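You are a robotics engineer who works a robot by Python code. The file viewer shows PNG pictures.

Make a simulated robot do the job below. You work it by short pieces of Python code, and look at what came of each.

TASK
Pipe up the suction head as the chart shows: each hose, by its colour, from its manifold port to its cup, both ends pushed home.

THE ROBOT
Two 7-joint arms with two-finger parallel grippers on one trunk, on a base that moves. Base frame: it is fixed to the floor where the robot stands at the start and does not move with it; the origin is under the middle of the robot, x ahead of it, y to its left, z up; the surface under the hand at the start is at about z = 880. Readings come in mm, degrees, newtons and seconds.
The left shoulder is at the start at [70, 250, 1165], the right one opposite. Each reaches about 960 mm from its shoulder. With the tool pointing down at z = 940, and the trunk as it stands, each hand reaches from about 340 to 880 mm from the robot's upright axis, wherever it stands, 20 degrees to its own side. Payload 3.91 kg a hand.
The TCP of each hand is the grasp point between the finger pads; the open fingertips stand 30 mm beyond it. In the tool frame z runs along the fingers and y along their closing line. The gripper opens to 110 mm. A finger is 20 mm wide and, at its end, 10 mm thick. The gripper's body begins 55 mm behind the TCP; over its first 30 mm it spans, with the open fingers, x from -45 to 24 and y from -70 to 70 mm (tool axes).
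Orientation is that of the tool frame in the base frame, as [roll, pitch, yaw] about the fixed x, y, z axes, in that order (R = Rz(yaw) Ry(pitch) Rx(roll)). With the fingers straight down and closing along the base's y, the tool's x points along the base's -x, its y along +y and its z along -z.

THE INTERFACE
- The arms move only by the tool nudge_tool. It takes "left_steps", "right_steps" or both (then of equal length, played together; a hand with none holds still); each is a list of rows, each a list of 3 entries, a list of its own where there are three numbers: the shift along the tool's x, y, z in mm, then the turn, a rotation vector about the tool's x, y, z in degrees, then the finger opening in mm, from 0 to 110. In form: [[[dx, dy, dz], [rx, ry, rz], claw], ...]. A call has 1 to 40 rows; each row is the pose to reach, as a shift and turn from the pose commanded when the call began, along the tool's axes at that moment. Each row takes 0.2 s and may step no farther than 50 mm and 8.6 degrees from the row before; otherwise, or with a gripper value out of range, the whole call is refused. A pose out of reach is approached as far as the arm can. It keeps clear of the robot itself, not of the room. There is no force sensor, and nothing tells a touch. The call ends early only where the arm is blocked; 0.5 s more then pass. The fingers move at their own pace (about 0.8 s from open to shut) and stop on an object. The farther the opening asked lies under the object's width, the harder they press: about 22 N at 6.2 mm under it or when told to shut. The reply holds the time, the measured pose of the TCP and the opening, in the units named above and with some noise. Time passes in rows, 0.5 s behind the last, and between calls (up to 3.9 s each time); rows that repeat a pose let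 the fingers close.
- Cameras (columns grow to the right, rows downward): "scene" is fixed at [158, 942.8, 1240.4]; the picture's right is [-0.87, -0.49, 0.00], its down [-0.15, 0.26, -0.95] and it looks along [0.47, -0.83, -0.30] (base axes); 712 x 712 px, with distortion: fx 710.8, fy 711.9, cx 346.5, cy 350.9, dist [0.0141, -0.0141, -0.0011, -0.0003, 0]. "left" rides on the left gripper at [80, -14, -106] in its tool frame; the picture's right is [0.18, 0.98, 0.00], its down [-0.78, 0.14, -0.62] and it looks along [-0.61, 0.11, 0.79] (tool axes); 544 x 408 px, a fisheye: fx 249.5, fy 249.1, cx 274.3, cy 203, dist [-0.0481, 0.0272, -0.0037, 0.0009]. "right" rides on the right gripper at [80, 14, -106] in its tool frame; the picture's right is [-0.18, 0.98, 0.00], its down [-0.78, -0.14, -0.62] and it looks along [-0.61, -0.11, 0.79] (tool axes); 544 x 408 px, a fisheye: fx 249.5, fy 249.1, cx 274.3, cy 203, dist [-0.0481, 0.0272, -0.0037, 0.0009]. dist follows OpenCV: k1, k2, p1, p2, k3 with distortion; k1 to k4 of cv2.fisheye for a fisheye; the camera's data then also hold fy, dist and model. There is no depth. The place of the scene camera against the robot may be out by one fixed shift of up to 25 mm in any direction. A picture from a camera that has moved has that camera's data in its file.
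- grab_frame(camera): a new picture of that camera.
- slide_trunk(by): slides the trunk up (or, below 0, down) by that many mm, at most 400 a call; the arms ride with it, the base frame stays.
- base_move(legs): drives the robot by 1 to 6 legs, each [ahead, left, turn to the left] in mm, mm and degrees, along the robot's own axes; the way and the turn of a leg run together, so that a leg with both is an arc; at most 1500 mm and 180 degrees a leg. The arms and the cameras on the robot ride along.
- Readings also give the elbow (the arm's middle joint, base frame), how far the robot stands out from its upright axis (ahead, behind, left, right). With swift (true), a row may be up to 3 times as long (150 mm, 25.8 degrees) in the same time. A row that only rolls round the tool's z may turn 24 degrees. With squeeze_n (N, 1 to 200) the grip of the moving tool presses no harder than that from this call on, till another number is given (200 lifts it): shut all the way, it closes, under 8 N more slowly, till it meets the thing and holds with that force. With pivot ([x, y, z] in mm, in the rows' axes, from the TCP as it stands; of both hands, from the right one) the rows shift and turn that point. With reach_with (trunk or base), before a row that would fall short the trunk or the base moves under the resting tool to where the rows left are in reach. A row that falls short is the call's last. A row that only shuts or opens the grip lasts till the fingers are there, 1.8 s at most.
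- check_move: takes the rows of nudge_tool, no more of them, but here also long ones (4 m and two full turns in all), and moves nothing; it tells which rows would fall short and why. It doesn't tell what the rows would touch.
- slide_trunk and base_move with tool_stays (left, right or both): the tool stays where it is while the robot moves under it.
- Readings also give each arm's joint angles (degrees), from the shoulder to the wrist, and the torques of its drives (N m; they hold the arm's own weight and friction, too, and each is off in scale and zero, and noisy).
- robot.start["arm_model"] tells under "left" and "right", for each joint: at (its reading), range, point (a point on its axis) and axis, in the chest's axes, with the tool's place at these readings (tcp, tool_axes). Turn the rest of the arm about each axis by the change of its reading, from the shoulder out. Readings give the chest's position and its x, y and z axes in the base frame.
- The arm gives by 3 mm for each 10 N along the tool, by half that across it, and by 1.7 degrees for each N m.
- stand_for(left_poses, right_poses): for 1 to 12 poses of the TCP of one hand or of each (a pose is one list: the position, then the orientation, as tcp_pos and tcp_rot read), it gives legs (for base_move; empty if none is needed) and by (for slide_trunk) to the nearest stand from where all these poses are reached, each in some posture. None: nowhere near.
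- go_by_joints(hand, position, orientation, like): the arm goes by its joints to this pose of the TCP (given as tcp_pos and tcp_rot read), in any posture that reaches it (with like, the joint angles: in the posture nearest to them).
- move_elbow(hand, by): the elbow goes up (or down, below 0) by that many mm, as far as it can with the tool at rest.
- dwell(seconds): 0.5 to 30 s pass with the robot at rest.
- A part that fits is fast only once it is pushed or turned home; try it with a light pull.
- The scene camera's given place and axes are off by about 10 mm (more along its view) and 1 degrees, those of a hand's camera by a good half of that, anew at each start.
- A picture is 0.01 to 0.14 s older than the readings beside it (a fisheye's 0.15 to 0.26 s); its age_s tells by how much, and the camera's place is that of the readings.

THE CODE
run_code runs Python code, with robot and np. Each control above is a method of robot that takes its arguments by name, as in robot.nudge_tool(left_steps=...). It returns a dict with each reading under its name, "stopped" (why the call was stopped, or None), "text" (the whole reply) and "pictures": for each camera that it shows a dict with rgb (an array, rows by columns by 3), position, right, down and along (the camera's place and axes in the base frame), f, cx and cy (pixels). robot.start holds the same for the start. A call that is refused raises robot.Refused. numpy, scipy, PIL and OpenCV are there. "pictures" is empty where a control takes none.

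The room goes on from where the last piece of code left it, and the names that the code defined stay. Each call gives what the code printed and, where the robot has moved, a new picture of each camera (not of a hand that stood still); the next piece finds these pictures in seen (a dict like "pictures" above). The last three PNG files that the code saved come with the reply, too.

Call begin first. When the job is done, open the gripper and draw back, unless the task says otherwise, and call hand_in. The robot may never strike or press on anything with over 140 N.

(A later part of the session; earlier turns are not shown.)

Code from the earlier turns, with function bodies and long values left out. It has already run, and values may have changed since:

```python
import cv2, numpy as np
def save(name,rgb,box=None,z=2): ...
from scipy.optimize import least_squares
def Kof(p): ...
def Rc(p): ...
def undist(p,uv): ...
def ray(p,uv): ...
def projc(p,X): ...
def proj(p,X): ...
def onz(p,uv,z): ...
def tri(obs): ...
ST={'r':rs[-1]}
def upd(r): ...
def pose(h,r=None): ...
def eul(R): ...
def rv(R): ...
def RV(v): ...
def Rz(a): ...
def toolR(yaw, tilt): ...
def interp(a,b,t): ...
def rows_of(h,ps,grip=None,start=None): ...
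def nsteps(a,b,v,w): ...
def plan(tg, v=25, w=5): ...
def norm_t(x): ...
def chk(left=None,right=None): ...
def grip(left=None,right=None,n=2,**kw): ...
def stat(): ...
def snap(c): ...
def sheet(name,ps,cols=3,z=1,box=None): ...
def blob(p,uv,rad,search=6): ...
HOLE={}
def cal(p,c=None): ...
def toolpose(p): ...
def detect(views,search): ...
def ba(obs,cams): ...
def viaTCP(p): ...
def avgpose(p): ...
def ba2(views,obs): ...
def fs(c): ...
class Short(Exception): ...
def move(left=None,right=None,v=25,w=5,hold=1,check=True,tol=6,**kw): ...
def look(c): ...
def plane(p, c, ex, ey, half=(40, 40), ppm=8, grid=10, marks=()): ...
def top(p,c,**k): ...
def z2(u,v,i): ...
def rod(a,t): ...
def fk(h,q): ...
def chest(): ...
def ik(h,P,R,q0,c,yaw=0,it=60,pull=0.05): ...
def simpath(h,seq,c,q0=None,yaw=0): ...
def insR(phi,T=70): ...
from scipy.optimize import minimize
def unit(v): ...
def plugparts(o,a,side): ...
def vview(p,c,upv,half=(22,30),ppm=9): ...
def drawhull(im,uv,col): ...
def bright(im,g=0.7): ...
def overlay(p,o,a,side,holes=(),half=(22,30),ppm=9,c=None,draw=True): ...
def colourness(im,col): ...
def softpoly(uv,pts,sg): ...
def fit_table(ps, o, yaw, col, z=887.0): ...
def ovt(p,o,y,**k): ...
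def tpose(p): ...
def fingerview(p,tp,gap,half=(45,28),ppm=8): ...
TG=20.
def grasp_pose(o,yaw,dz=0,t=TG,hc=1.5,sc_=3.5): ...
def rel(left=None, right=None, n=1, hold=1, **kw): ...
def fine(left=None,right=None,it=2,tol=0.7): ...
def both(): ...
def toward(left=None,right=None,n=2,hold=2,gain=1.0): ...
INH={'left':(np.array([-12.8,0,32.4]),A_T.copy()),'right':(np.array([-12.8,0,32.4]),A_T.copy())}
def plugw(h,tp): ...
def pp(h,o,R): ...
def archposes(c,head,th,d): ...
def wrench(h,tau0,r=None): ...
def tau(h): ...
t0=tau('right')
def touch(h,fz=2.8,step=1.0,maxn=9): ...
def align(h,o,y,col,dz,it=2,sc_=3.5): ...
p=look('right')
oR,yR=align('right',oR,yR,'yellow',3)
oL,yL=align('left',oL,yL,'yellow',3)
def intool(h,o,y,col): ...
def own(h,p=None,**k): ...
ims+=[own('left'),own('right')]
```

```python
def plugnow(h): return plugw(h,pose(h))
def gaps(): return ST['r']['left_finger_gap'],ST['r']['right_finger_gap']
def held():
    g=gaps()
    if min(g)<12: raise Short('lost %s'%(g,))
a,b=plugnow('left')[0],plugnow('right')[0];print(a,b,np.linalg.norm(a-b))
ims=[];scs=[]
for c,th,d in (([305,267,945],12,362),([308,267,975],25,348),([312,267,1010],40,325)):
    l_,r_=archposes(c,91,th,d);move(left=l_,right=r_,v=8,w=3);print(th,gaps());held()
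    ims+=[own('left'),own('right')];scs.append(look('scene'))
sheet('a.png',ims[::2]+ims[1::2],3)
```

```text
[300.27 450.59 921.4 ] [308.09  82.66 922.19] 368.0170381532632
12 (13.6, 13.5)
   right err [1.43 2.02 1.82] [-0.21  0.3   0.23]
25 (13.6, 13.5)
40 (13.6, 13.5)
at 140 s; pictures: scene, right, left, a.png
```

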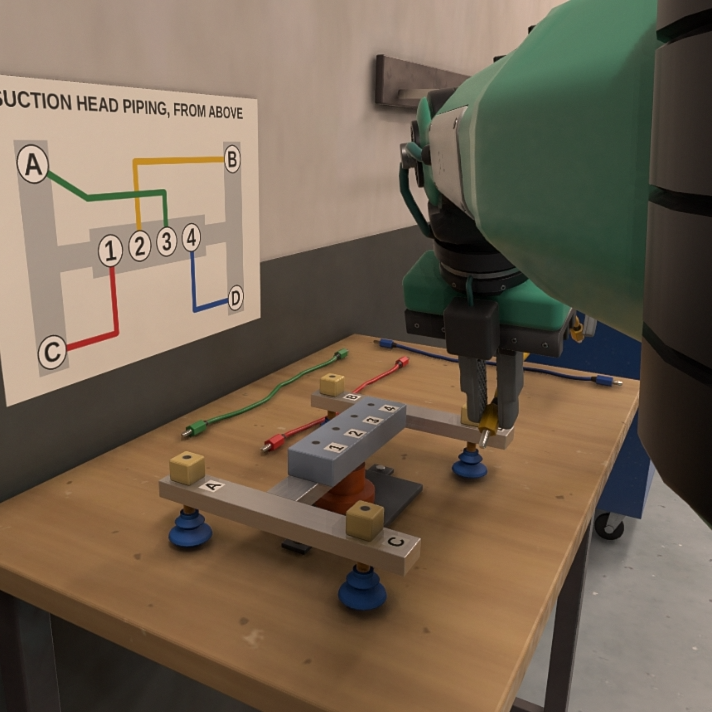

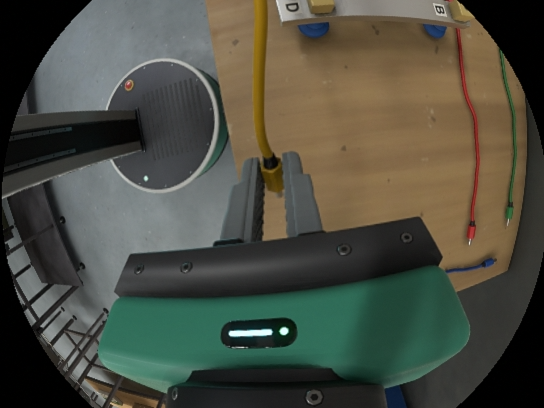

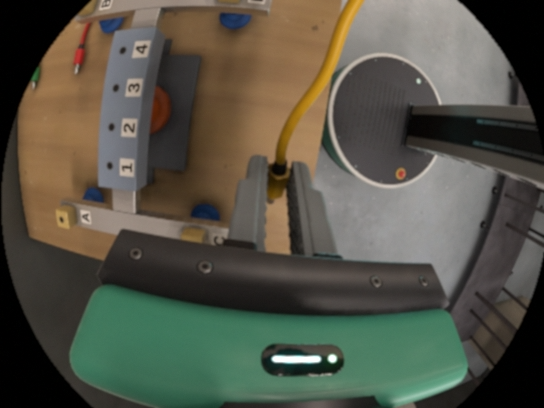

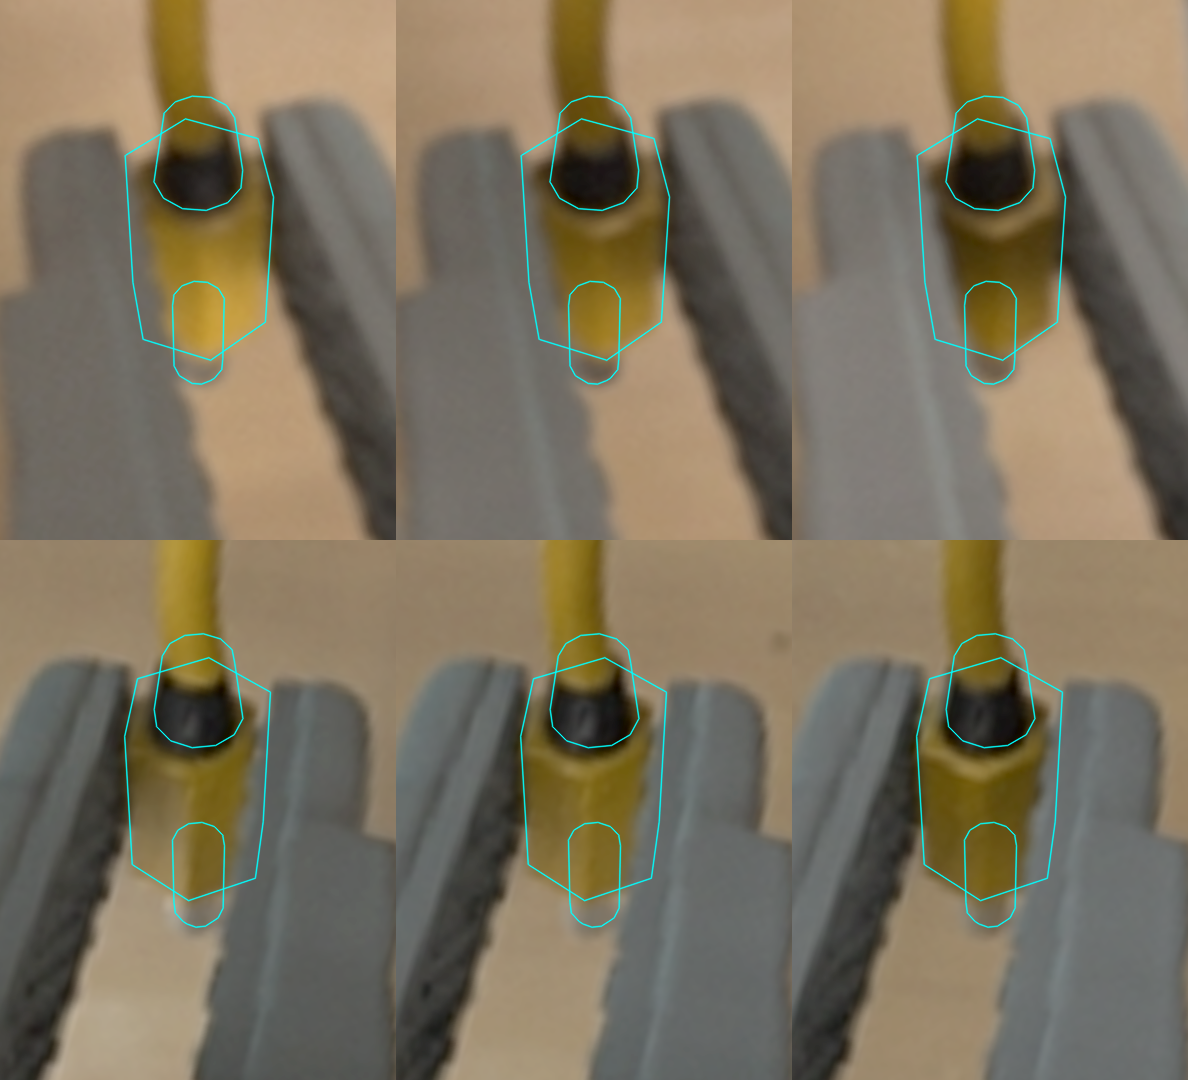

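```python
for c,th,d in (([325,275,1030],60,280),([345,285,1045],90,200)):
    l_,r_=archposes(c,91,th,d);move(left=l_,right=r_,v=10,w=3);print(th,gaps());held()
sheet('a.png',[own('left'),own('right')],2);stat()
```

```text
60 (13.6, 13.5)
   left err [-4.22 -0.52  0.03] [-0.1  -0.07  0.09]
90 (13.6, 13.6)
left [338.6, 409.1, 1068.8] [-179.8, -70.1, -89.1] gap 13.6 q [57.5, 59.6, -67.6, 107.2, 136.8, -47.5, 107.3] elb [54.8, 833.7, 1149.0]
right [345.6, 159.8, 1064.7] [179.9, -69.7, 91.4] gap 13.6 q [53.9, 49.1, -62.2, 106.9, -56.7, 46.8, -61.1] elb [101.9, -292.5, 1105.3]
base [-202.6, 244.1, 0.1] chest [-195.0, 245.5, 1259.8] out [609.0, 290.0, 667.0, 624.0] t 145.1
at 145 s; pictures: scene, right, left, a.png
```

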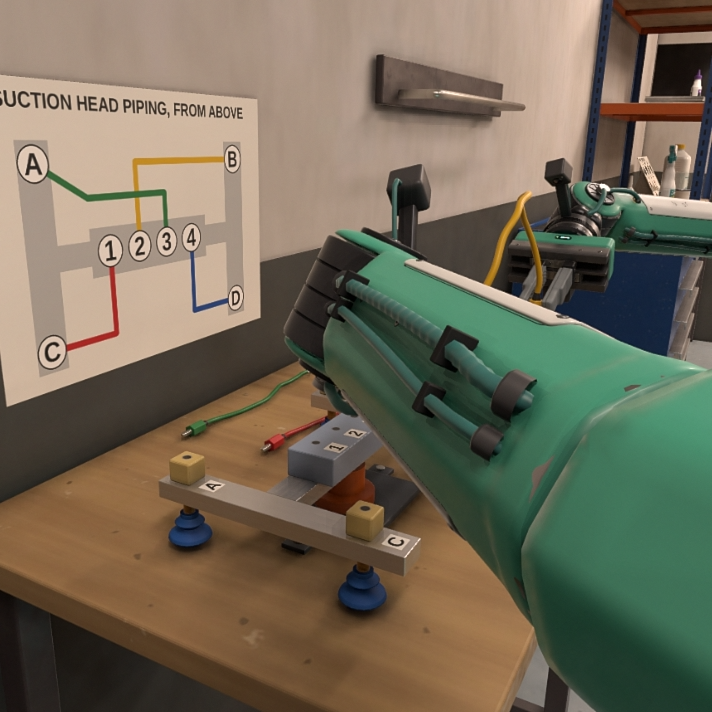

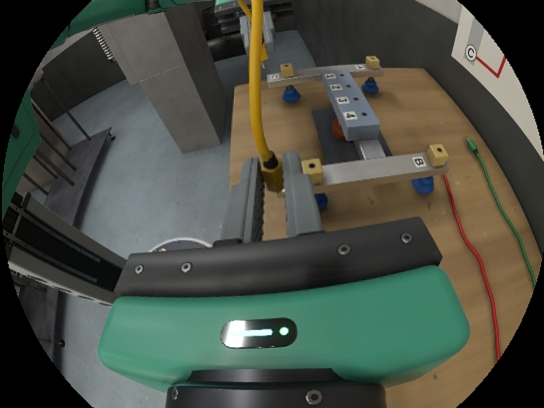

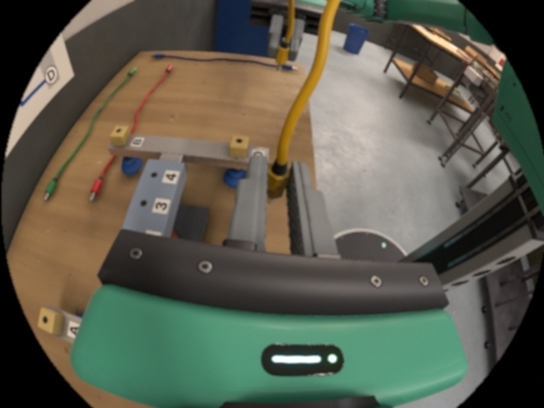

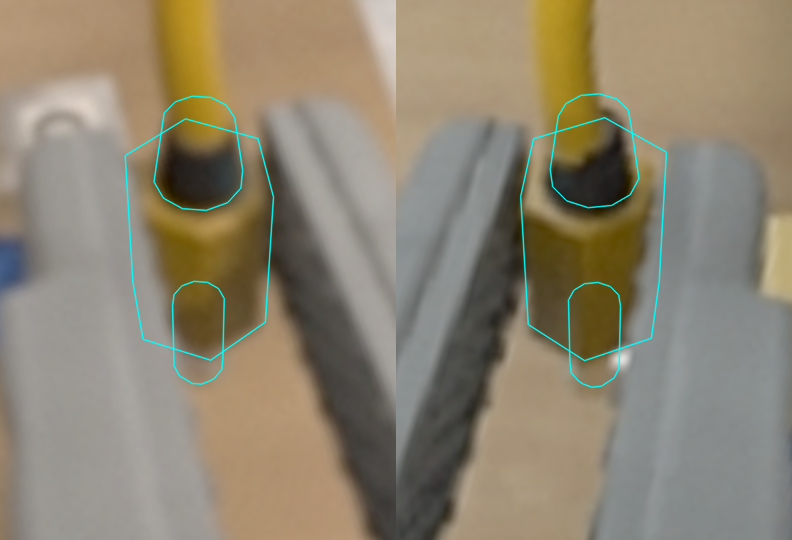

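```python
def vertR(h,phi):
    # tool orientation that points along heading phi with the held plug straight down
    R=insR(phi,90-TG);a=R@INH[h][1];ax=np.cross(a,[0,0,-1.]);return RV(np.degrees(ax))@R
def over(h,k,phi,dz,off=(0,0)): return pp(h,HOLE[k]+[off[0],off[1],14+dz],vertR(h,phi))
L1=[pp('left',[410,400,1045],vertR('left',-65)),over('left','2',-35,45)]
R1=[pp('right',[450,225,1045],vertR('right',88)),over('right','B',85,50)]
chk(left=L1,right=R1)
move(left=L1,right=R1,v=12,w=3);held();stat()
```

```text
every row is in reach
   right err [3.1  0.98 0.93] [ 0.07  0.1  -0.22]
left [440.0, 420.9, 1050.0] [179.3, -70.0, -34.7] gap 13.3 q [110.6, 45.8, -140.9, 115.6, 149.6, 30.5, 132.9] elb [142.6, 775.4, 1347.2]
right [549.2, 242.5, 1049.1] [-179.7, -70.0, 84.5] gap 13.6 q [64.1, 21.8, -62.3, 63.6, -57.1, 54.2, -69.8] elb [214.7, -132.9, 1103.9]
base [-202.6, 244.1, 0.1] chest [-195.8, 245.9, 1259.4] out [801.0, 290.0, 615.0, 468.0] t 149.9
at 150 s; pictures: scene, right, left
```

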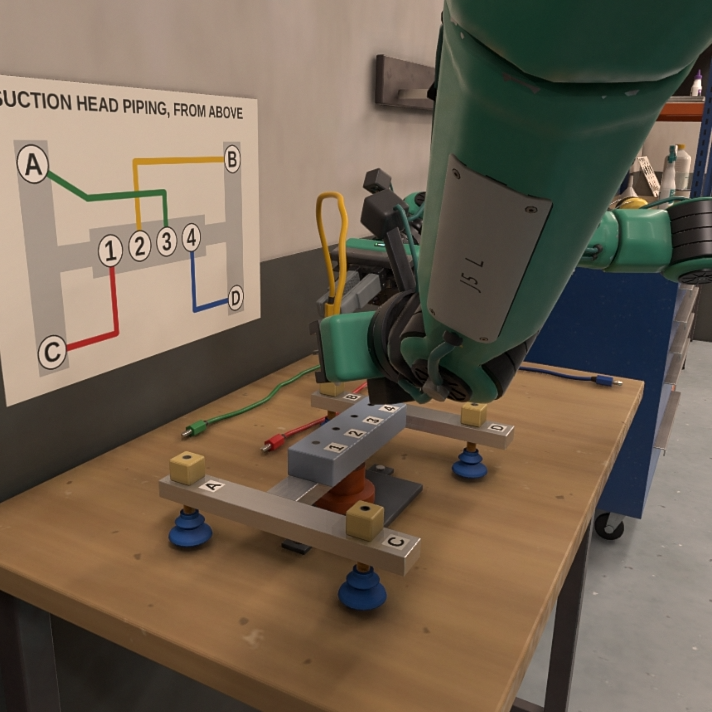

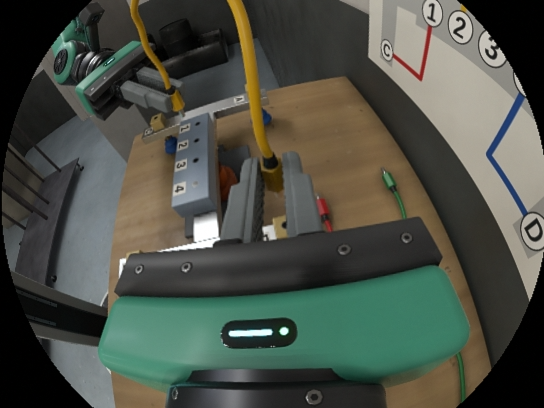

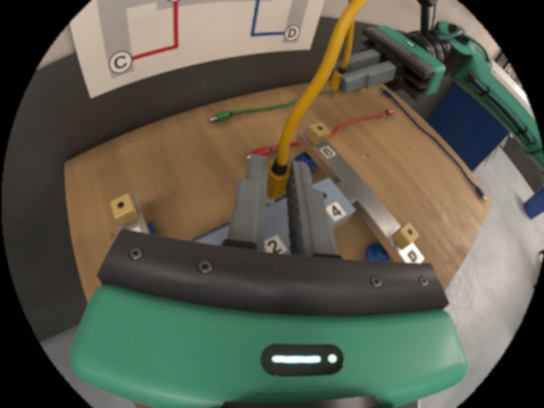

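```python
def blob2(p,X,search=2.2):
    # hole centre found in the rectified top view, given back as a pixel
    uv=proj(p,X)[0];H,W=p['rgb'].shape[:2]
    if not(8<uv[0]<W-8 and 6<uv[1]<H-6): return None
    if (X-p['position'])@p['along']<=0: return None
    ppm=4;im=plane(p,X,[1,0,0],[0,1,0],(9,9),ppm,grid=0).astype(np.float32);g=im.sum(2)/3;n=g.shape[0];yy,xx=np.mgrid[0:n,0:n];xx=(xx-n/2)/ppm;yy=-(yy-n/2)/ppm
    def sc(c):
        d=np.hypot(xx-c[0],yy-c[1]);m=1/(1+np.exp((d-3.2)/0.6));w=1/(1+np.exp((d-6.0)/0.3));mm=(m*w).sum()/w.sum();gm=(g*w).sum()/w.sum()
        return ((m-mm)*(g-gm)*w).sum()/np.sqrt(((m-mm)**2*w).sum()*((g-gm)**2*w).sum()+1e-9)
    gr=[(a,b) for a in np.arange(-search,search+.1,1.1) for b in np.arange(-search,search+.1,1.1)];c=min(gr,key=sc)
    o=minimize(sc,c,method='Nelder-Mead',options=dict(xatol=0.02,fatol=1e-4,initial_simplex=np.array([c,np.add(c,[.5,0]),np.add(c,[0,.5])])));c=o.x
    if -o.fun<0.88 or np.linalg.norm(c)>4.5: return None
    return proj(p,X+[c[0],c[1],0])[0],-o.fun
def occl(p,X):
    if p['cam']=='scene': return False
    u,v=proj(p,X)[0]; return v>240
def refine(p,verbose=False,skip=()):
    ob=[]
    for k,X in HOLE.items():
        if k in skip or k in USED or occl(p,X): continue
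        b=blob2(p,X)
        if b is not None: ob.append((k,b[0]))
    if not ob: print('  no holes',p['cam']);return p
    t,R=p['position'],Rc(p)
    def mk(c):
        q=dict(p);q['position']=t+c[:3];q['right'],q['down'],q['along']=(RV(c[3:])@R).T;return q
    pr=np.array([.8,.8,.8,.12,.12,.12]) if p['cam']!='scene' else np.array([.3,.3,.3,.03,.03,.03])
    f=lambda c: np.r_[((proj(mk(c),[HOLE[k] for k,_ in ob])-np.array([u for _,u in ob]))/0.18).ravel(),c/pr]
    o=least_squares(f,np.zeros(6),loss='soft_l1');q=mk(o.x);q['nh']=[k for k,_ in ob]
    if verbose: print('  refine',p['cam'],''.join(q['nh']),o.x,'res %.2f'%(np.abs(f(o.x)[:-6]).max()*.18))
    return q
USED=set()
def tipinfo(h,k,p):
    o,a,sd=plugw(h,tpose(p));tip=o+14*a;return tip-HOLE[k],a
move(left=over('left','2',-35,10),right=over('right','B',85,14),v=8);held()
pl,pr_,ps_=[refine(look(c),True) for c in('left','right','scene')]
print(tipinfo('left','2',pl),tipinfo('right','B',pr_))
def views(h,k,ps,own_,**kw):
    w=plugw(h,tpose(own_));return [overlay(p,*w,holes=[k],c=w[0]+4*w[1],half=(20,30),**kw) for p in ps]
sheet('a.png',views('left','2',[pl,pr_,ps_],pl)+views('right','B',[pr_,pl,ps_],pr_),3)
```

```text
refine left 14ABD [-1.22 -0.04 -0.76  0.04  0.02 -0.02] res 0.18
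  refine right 1234 [-0.16  0.89  0.36  0.02  0.02 -0.01] res 0.13
  refine scene 12AC [ 0.02  0.04  0.05 -0.    0.   -0.  ] res 0.33
(array([ 0.14, -0.24,  9.77]), array([ 0.,  0., -1.])) (array([-2.14, -0.78, 13.6 ]), array([-0.,  0., -1.]))
at 151 s; pictures: scene, right, left, a.png
```

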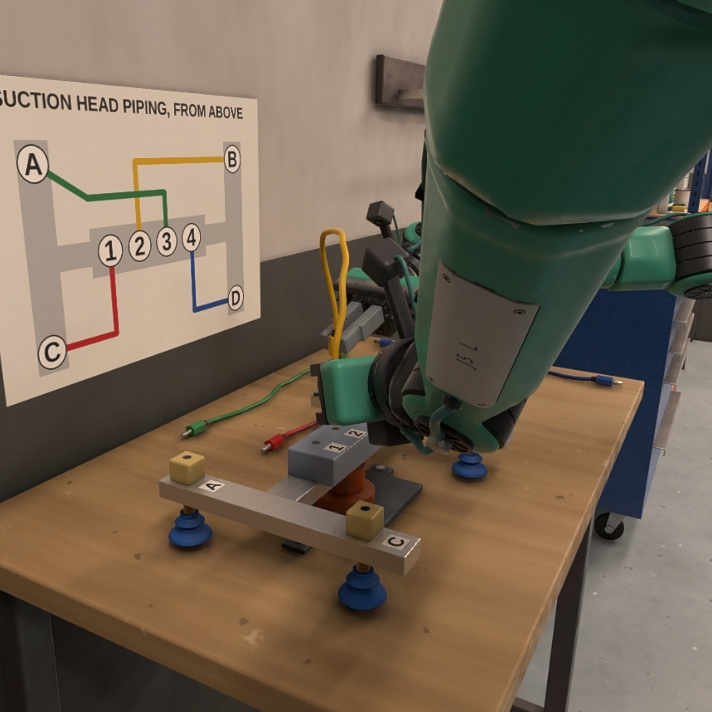

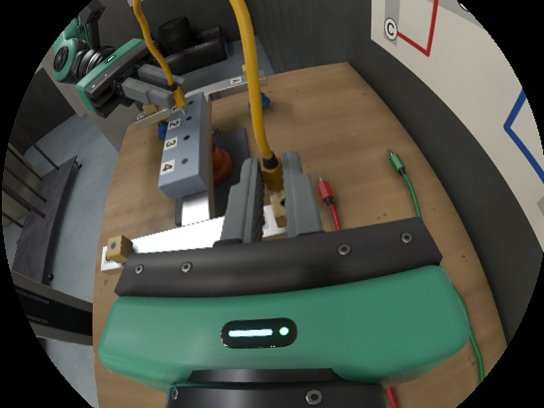

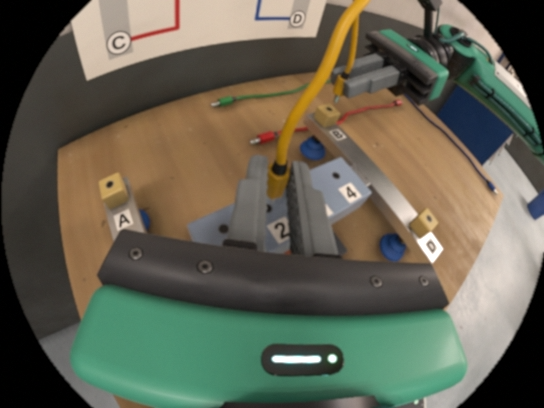

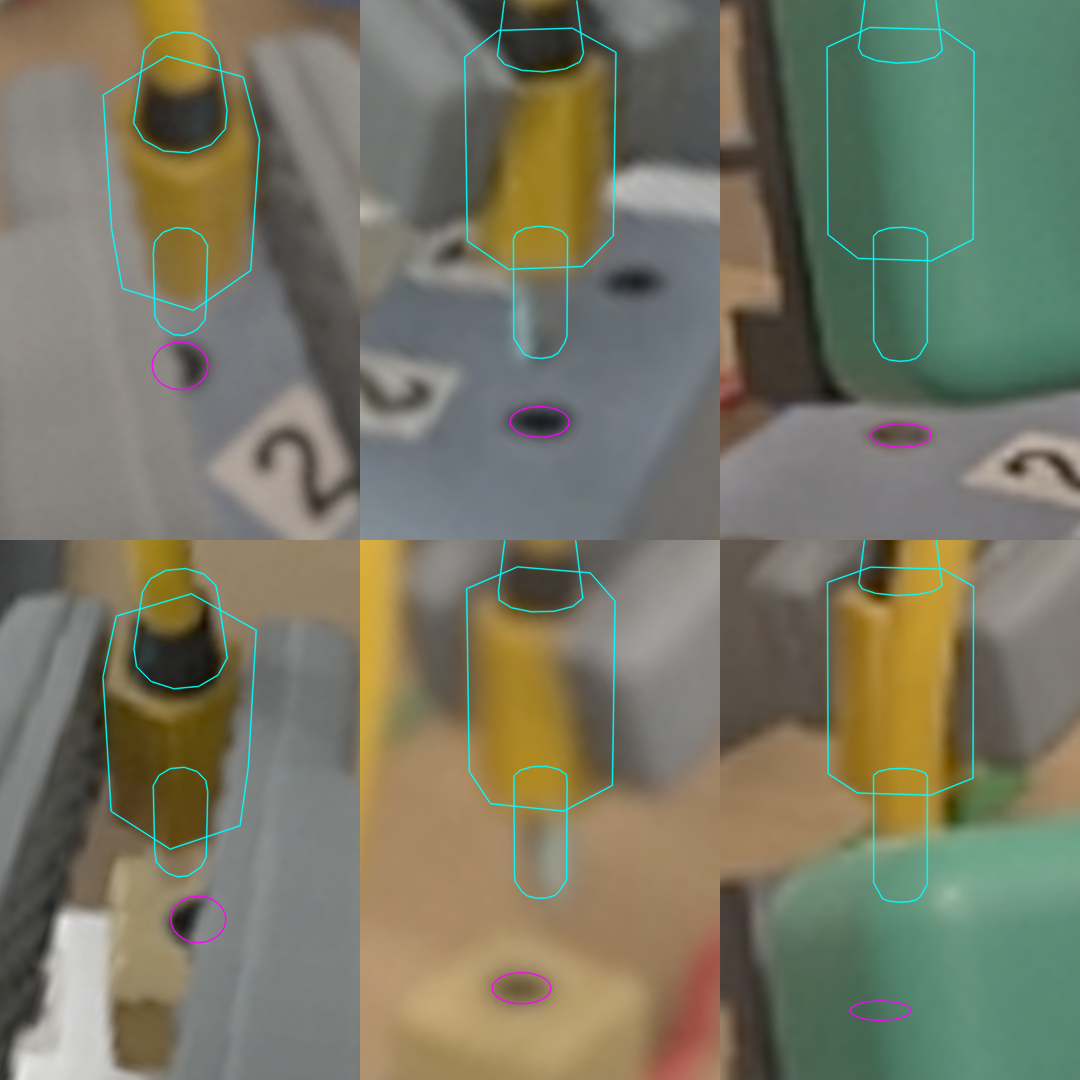

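```python
def servo(h,k,dz,it=6,tol=0.45,off=(0,0),ztol=0.9):
    for i in range(it+1):
        p=refine(look(h));e,a=tipinfo(h,k,p);d=np.array([off[0],off[1],dz])-e;er=np.degrees(np.cross(a,[0,0,-1.]))
        print('  servo',h,e,'tilt',er[:2],''.join(p.get('nh',[])))
        if (np.linalg.norm(d[:2])<tol and abs(d[2])<ztol) or i==it: break
        if abs(d[2])<0.5: d[2]=0
        rel(**{h:(d*(1 if i==0 else 0.8),er if np.linalg.norm(er)>0.7 else np.zeros(3))},n=int(max(1,np.linalg.norm(d)//3)),hold=2)
    return e
def show(h,k,name='a.png',cams=None):
    P={c:refine(look(c)) for c in('left','right','scene')};o='right' if h=='left' else 'left';ps=[P[h],P[o],P['scene']]
    sheet(name,views(h,k,ps,P[h])+views(h,k,ps,P[h],draw=False),3);print(tipinfo(h,k,P[h]),gaps());return P
servo('left','2',2.5);P=show('left','2')
```

```text
servo left [ 0.14 -0.24  9.77] tilt [-0.05  0.2 ] 14ABD
  servo left [-0.62 -0.11  1.89] tilt [-0.06  0.11] 14AD
  servo left [ 0.09 -0.87  2.65] tilt [-0.03  0.14] 14ABD
  servo left [-0.2   0.34  3.43] tilt [-0.04  0.16] 14ABD
  servo left [ 0.24 -0.06  2.89] tilt [-0.05  0.15] 14ABD
(array([ 0.24, -0.05,  2.88]), array([ 0.,  0., -1.])) (13.3, 13.6)
at 155 s; pictures: scene, left, a.png
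```

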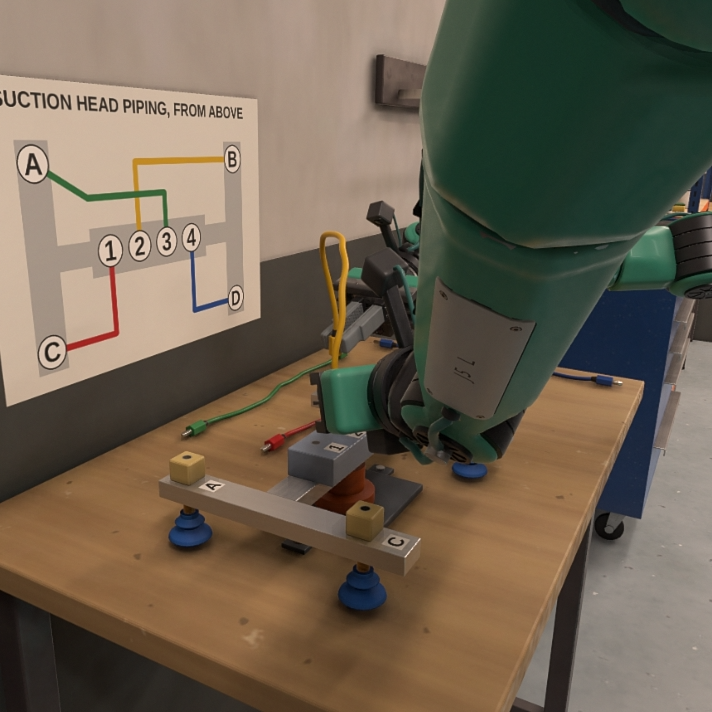

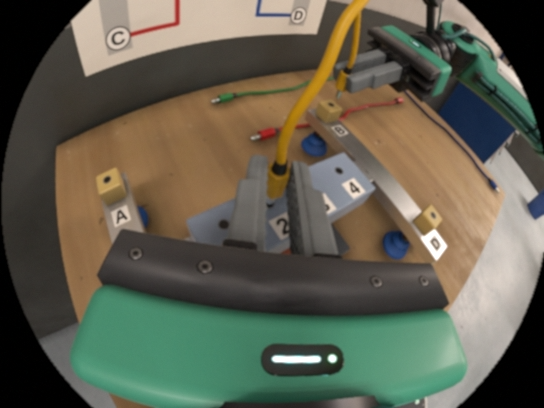

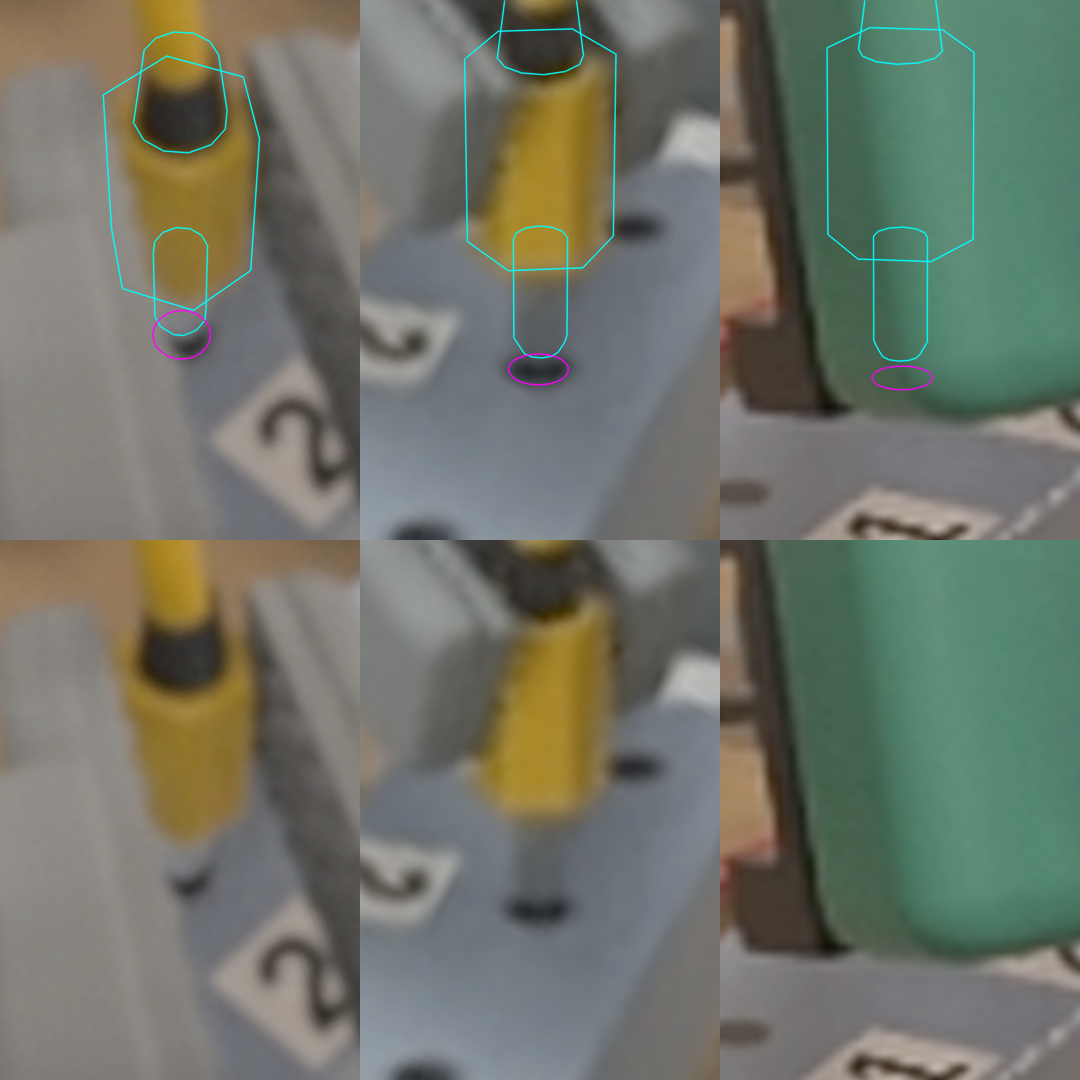

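```python
T0={}
def push(h,k,fmax=8,step=1.3,n=20,zmin=-16,new=True,lat=0.6):
    if new: T0[h]=tau(h)
    e=tipinfo(h,k,refine(look(h)))[0]
    for i in range(n):
        c=-e[:2]*lat if np.linalg.norm(e[:2])>0.35 and e[2]>-3 else np.zeros(2)
        rel(**{h:[c[0],c[1],-step]},hold=1);p=refine(look(h));e,a=tipinfo(h,k,p);F=wrench(h,T0[h])
        print('  push %2d'%i,e,'F',F.round(1),'tilt',np.degrees(np.cross(a,[0,0,-1.]))[:2].round(1),ST['r'][h+'_finger_gap'])
        if F[2]>fmax or e[2]<zmin: break
    return e,F
push('left','2',fmax=7,n=14);P=show('left','2')
```

```text
push  0 [ 0.4  -1.17  0.89] F [ 0.8 -1.  -0.2] tilt [-0.   0.2] 13.3
  push  1 [ 0.53  0.65 -0.25] F [ 0.1 -0.   0.5] tilt [-0.1  0.2] 13.3
  push  2 [-0.35  0.24 -1.  ] F [ 1.5 -0.3  0.3] tilt [-0.   0.2] 13.4
  push  3 [-0.07  0.13 -2.23] F [ 1.4 -1.6  0.5] tilt [-0.1  0.2] 13.4
  push  4 [-0.12  0.14 -2.68] F [ 1.  -1.7  2. ] tilt [-0.   0.3] 13.4
  push  5 [-0.03  0.14 -3.14] F [ 0.5 -1.6  2.9] tilt [0.  0.3] 13.4
  push  6 [-0.05  0.14 -4.  ] F [ 0.3 -1.4  4.4] tilt [0.1 0.3] 13.4
  push  7 [-0.05  0.15 -4.66] F [ 0.8 -1.6  2.3] tilt [0.1 0.3] 13.4
  push  8 [-0.06  0.14 -6.96] F [-0.1 -1.6  4.4] tilt [0.1 0.4] 13.4
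  push  9 [-0.08  0.17 -7.21] F [-0.3 -1.4  5.6] tilt [0.1 0.4] 13.4
  push 10 [-0.07  0.17 -7.54] F [ 0.1 -1.7  6.1] tilt [0.1 0.5] 13.4
  push 11 [-0.06  0.17 -8.04] F [-0.4 -1.3  8.2] tilt [0.2 0.6] 13.4
(array([-0.07,  0.18, -8.04]), array([ 0.01, -0.  , -1.  ])) (13.4, 13.6)
at 162 s; pictures: scene, left, a.png
```

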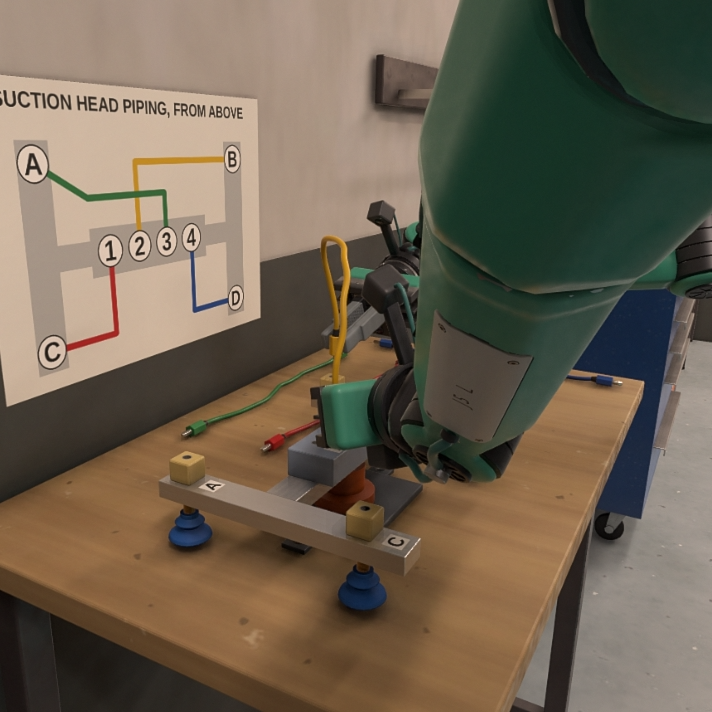

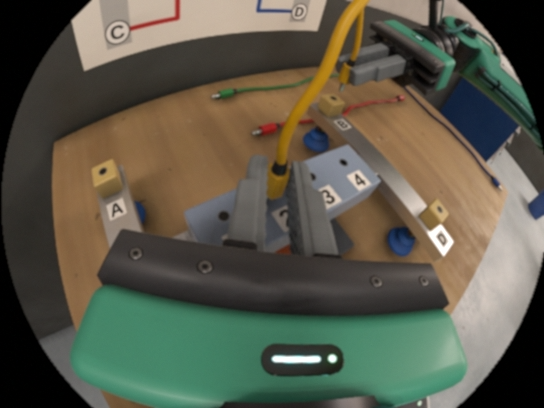

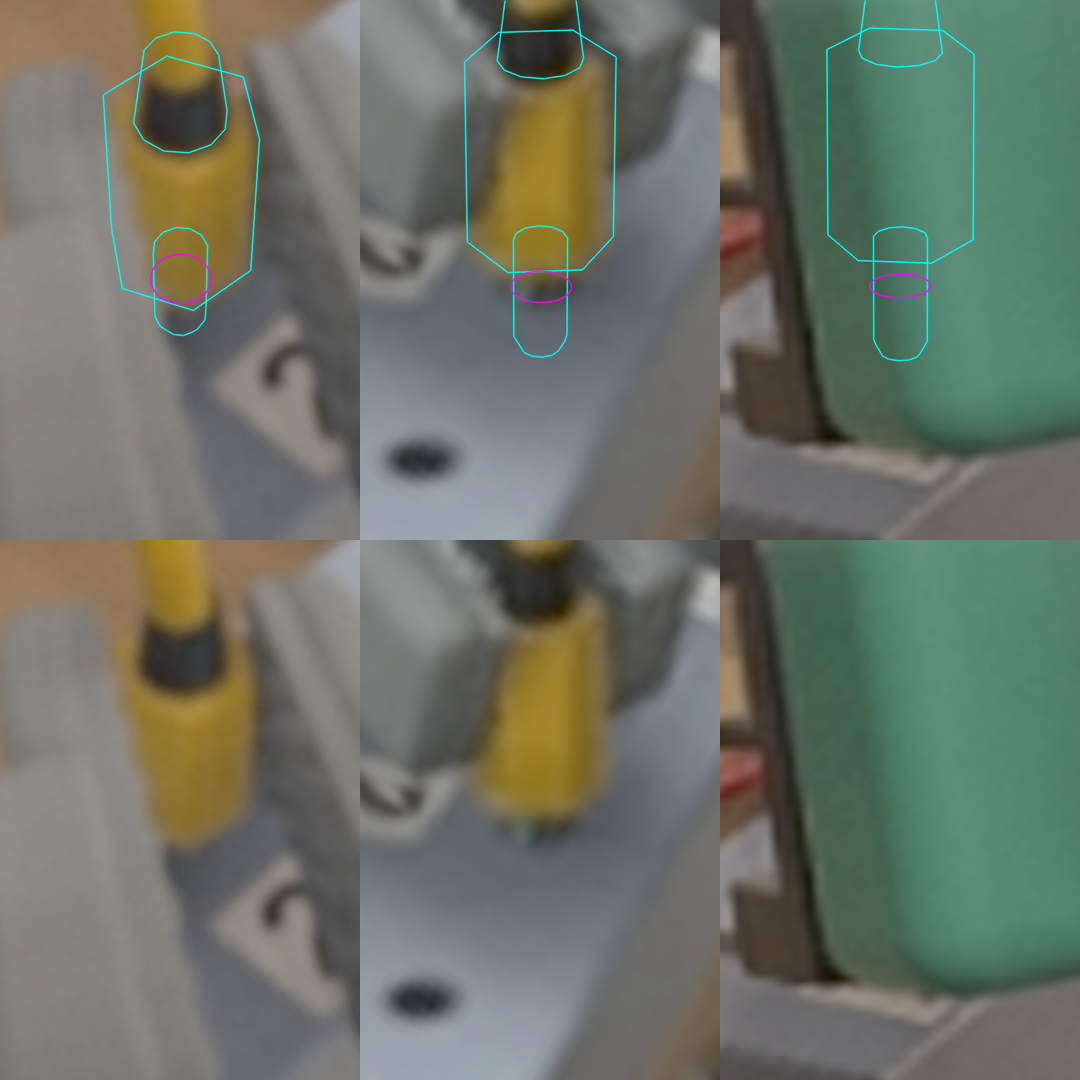

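```python
push('left','2',fmax=20,n=16,new=False);P=show('left','2')
```

```text
push  0 [-0.04  0.17 -8.31] F [-0.3 -1.5  9.6] tilt [0.2 0.7] 13.4
  push  1 [ 0.04  0.17 -9.37] F [ 2.7 -2.3 10.6] tilt [0.3 0.9] 13.4
  push  2 [ 0.06  0.18 -9.57] F [ 1.9 -1.6 12. ] tilt [0.3 0.9] 13.4
  push  3 [  0.1    0.18 -11.34] F [ 1.4 -1.4  8.7] tilt [0.2 0.8] 13.4
  push  4 [  0.11   0.16 -13.04] F [ 3.4 -3.7  9.6] tilt [0.3 0.8] 13.4
  push  5 [  0.08   0.15 -13.45] F [ 1.4 -2.  14.2] tilt [0.3 0.9] 13.4
  push  6 [  0.12   0.15 -13.48] F [ 0.6 -1.6 16.3] tilt [0.4 1. ] 13.4
  push  7 [  0.31   0.04 -13.67] F [ 1.1 -1.5 19.5] tilt [0.5 1.3] 13.4
  push  8 [  0.54  -0.14 -13.88] F [ 1.1 -1.3 19.3] tilt [0.6 1.3] 13.3
  push  9 [  0.7   -0.24 -14.22] F [ 1.7 -1.9 20.4] tilt [0.7 1.5] 13.3
(array([  0.7 ,  -0.24, -14.23]), array([ 0.03, -0.01, -1.  ])) (13.3, 13.6)
at 167 s; pictures: scene, left, a.png
```

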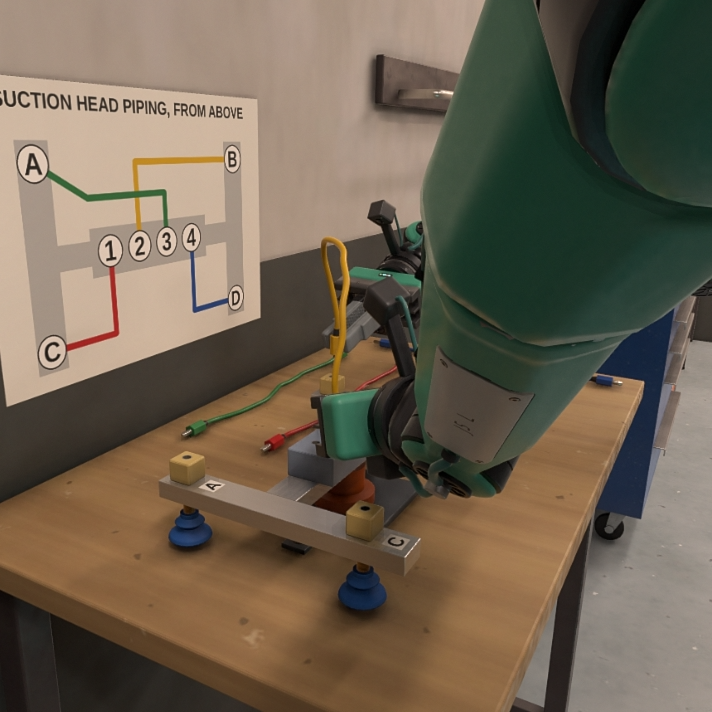

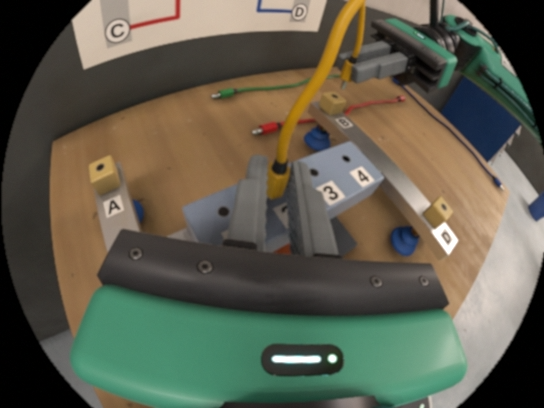

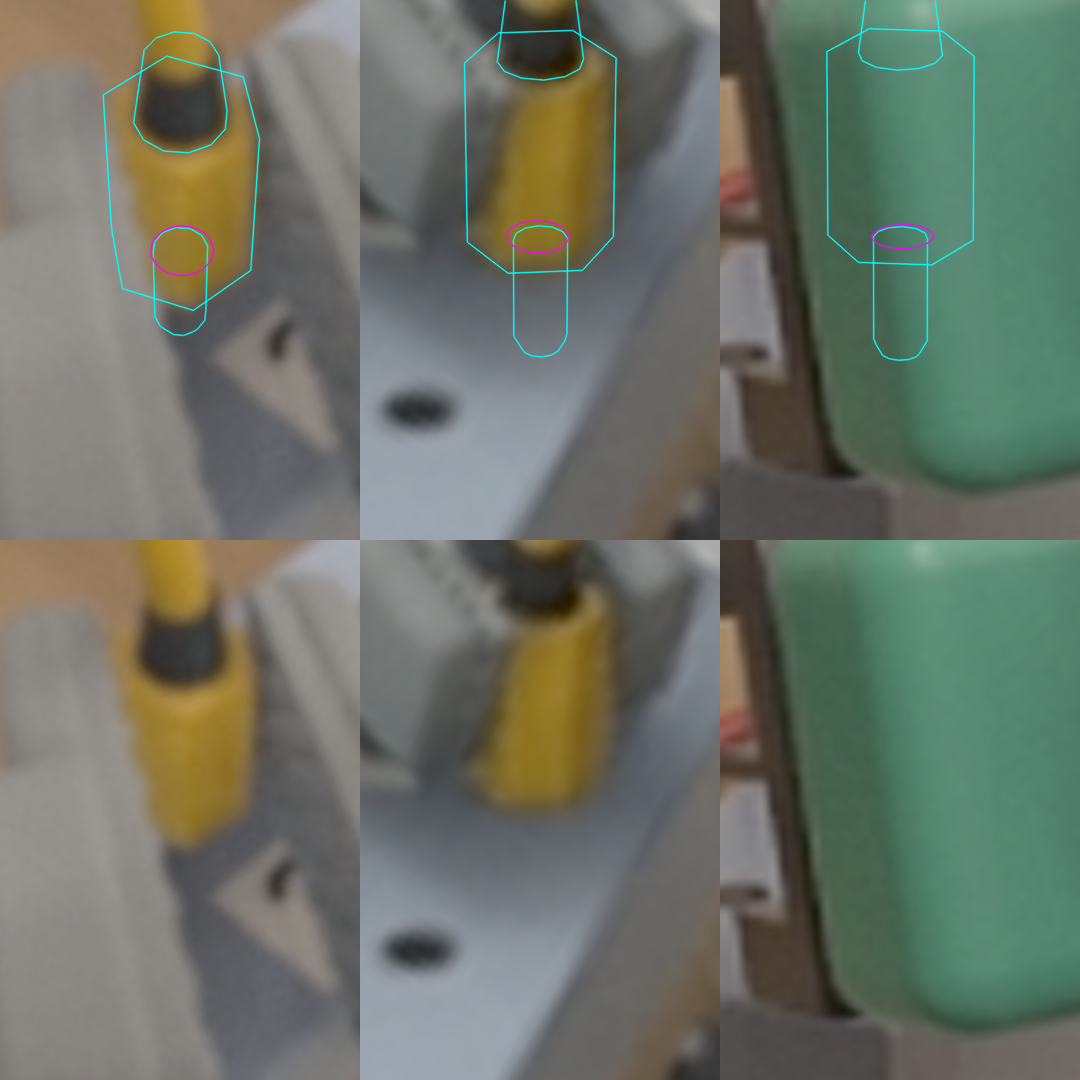

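```python
def pulltest(h,k,fmin=-5,step=1.5,n=16):
    for i in range(n):
        rel(**{h:[0,0,step]},hold=1);p=refine(look(h));e,a=tipinfo(h,k,p);F=wrench(h,T0[h])
        print('  pull %2d'%i,e,'F',F.round(1),ST['r'][h+'_finger_gap'])
        if F[2]<fmin or e[2]>-11.5: break
    return e,F
pulltest('left','2',fmin=-7)
```

```text
pull  0 [  0.73  -0.28 -14.28] F [ 0.8 -1.3 19.6] 13.3
  pull  1 [  0.73  -0.26 -14.27] F [ 1.3 -1.7 15.7] 13.3
  pull  2 [  0.74  -0.25 -14.28] F [ 0.2 -0.9 14. ] 13.3
  pull  3 [  0.7   -0.26 -14.27] F [ 2.3 -0.6  9.9] 13.3
  pull  4 [  0.69  -0.24 -14.27] F [ 6.4 -3.9  6. ] 13.3
  pull  5 [  0.66  -0.22 -14.25] F [ 6.2 -3.9  2.4] 13.3
  pull  6 [  0.61  -0.2  -14.15] F [ 6.5 -3.7  0.8] 13.3
  pull  7 [  0.57  -0.15 -14.13] F [ 5.6 -3.2 -0.7] 13.4
  pull  8 [  0.54  -0.13 -14.1 ] F [ 5.8 -5.4 -5.5] 13.4
  pull  9 [  0.51  -0.12 -14.09] F [ 5.3 -3.7 -6.5] 13.4
  pull 10 [  0.44  -0.1  -13.99] F [  7.   -4.6 -11.4] 13.4
at 172 s; pictures: scene
```

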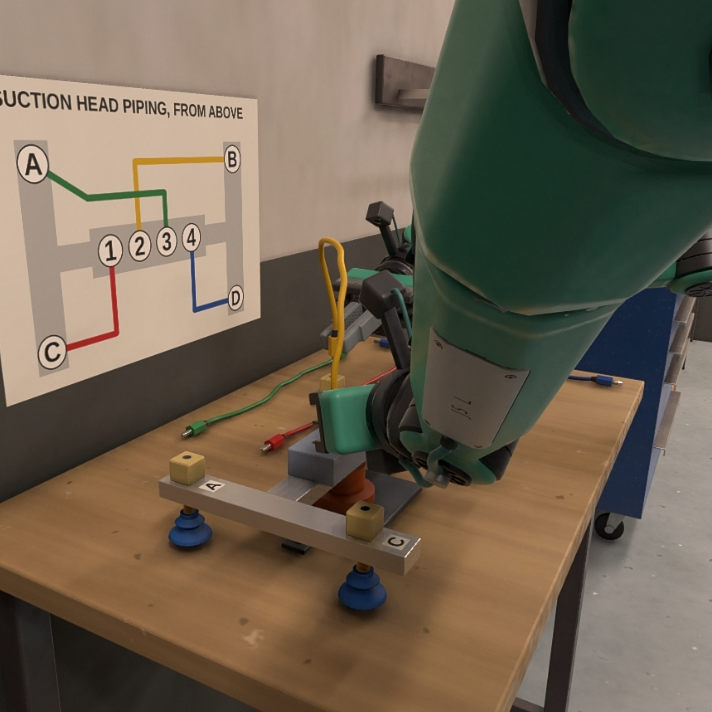

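```python
def release(h,k,back=35,up=14,gap=24):
    for i in range(6):
        F=wrench(h,T0[h])
        if F[2]>1: break
        rel(**{h:[0,0,-1.5]},hold=1)
    print('  before release',F.round(1),tipinfo(h,k,refine(look(h)))[0])
    grip(**{h:gap},n=3);USED.add(k)
    z=pose(h)[1][:,2];z=unit([z[0],z[1],0])
    rel(**{h:-z*back+[0,0,up]},n=5,hold=1)
release('left','2')
servo('right','B',2.8);P=show('right','B')
```

```text
before release [ 3.5 -4.8  2.6] [  0.55  -0.13 -13.99]
gap 23.4 13.6
  servo right [-1.8  -0.92 12.87] tilt [-0.1  -0.12] 34
  servo right [-0.04  0.04  3.22] tilt [-0.07 -0.06] 34
(array([-0.05,  0.04,  3.23]), array([-0.,  0., -1.])) (23.4, 13.6)
at 180 s; pictures: scene, right, left, a.png
```

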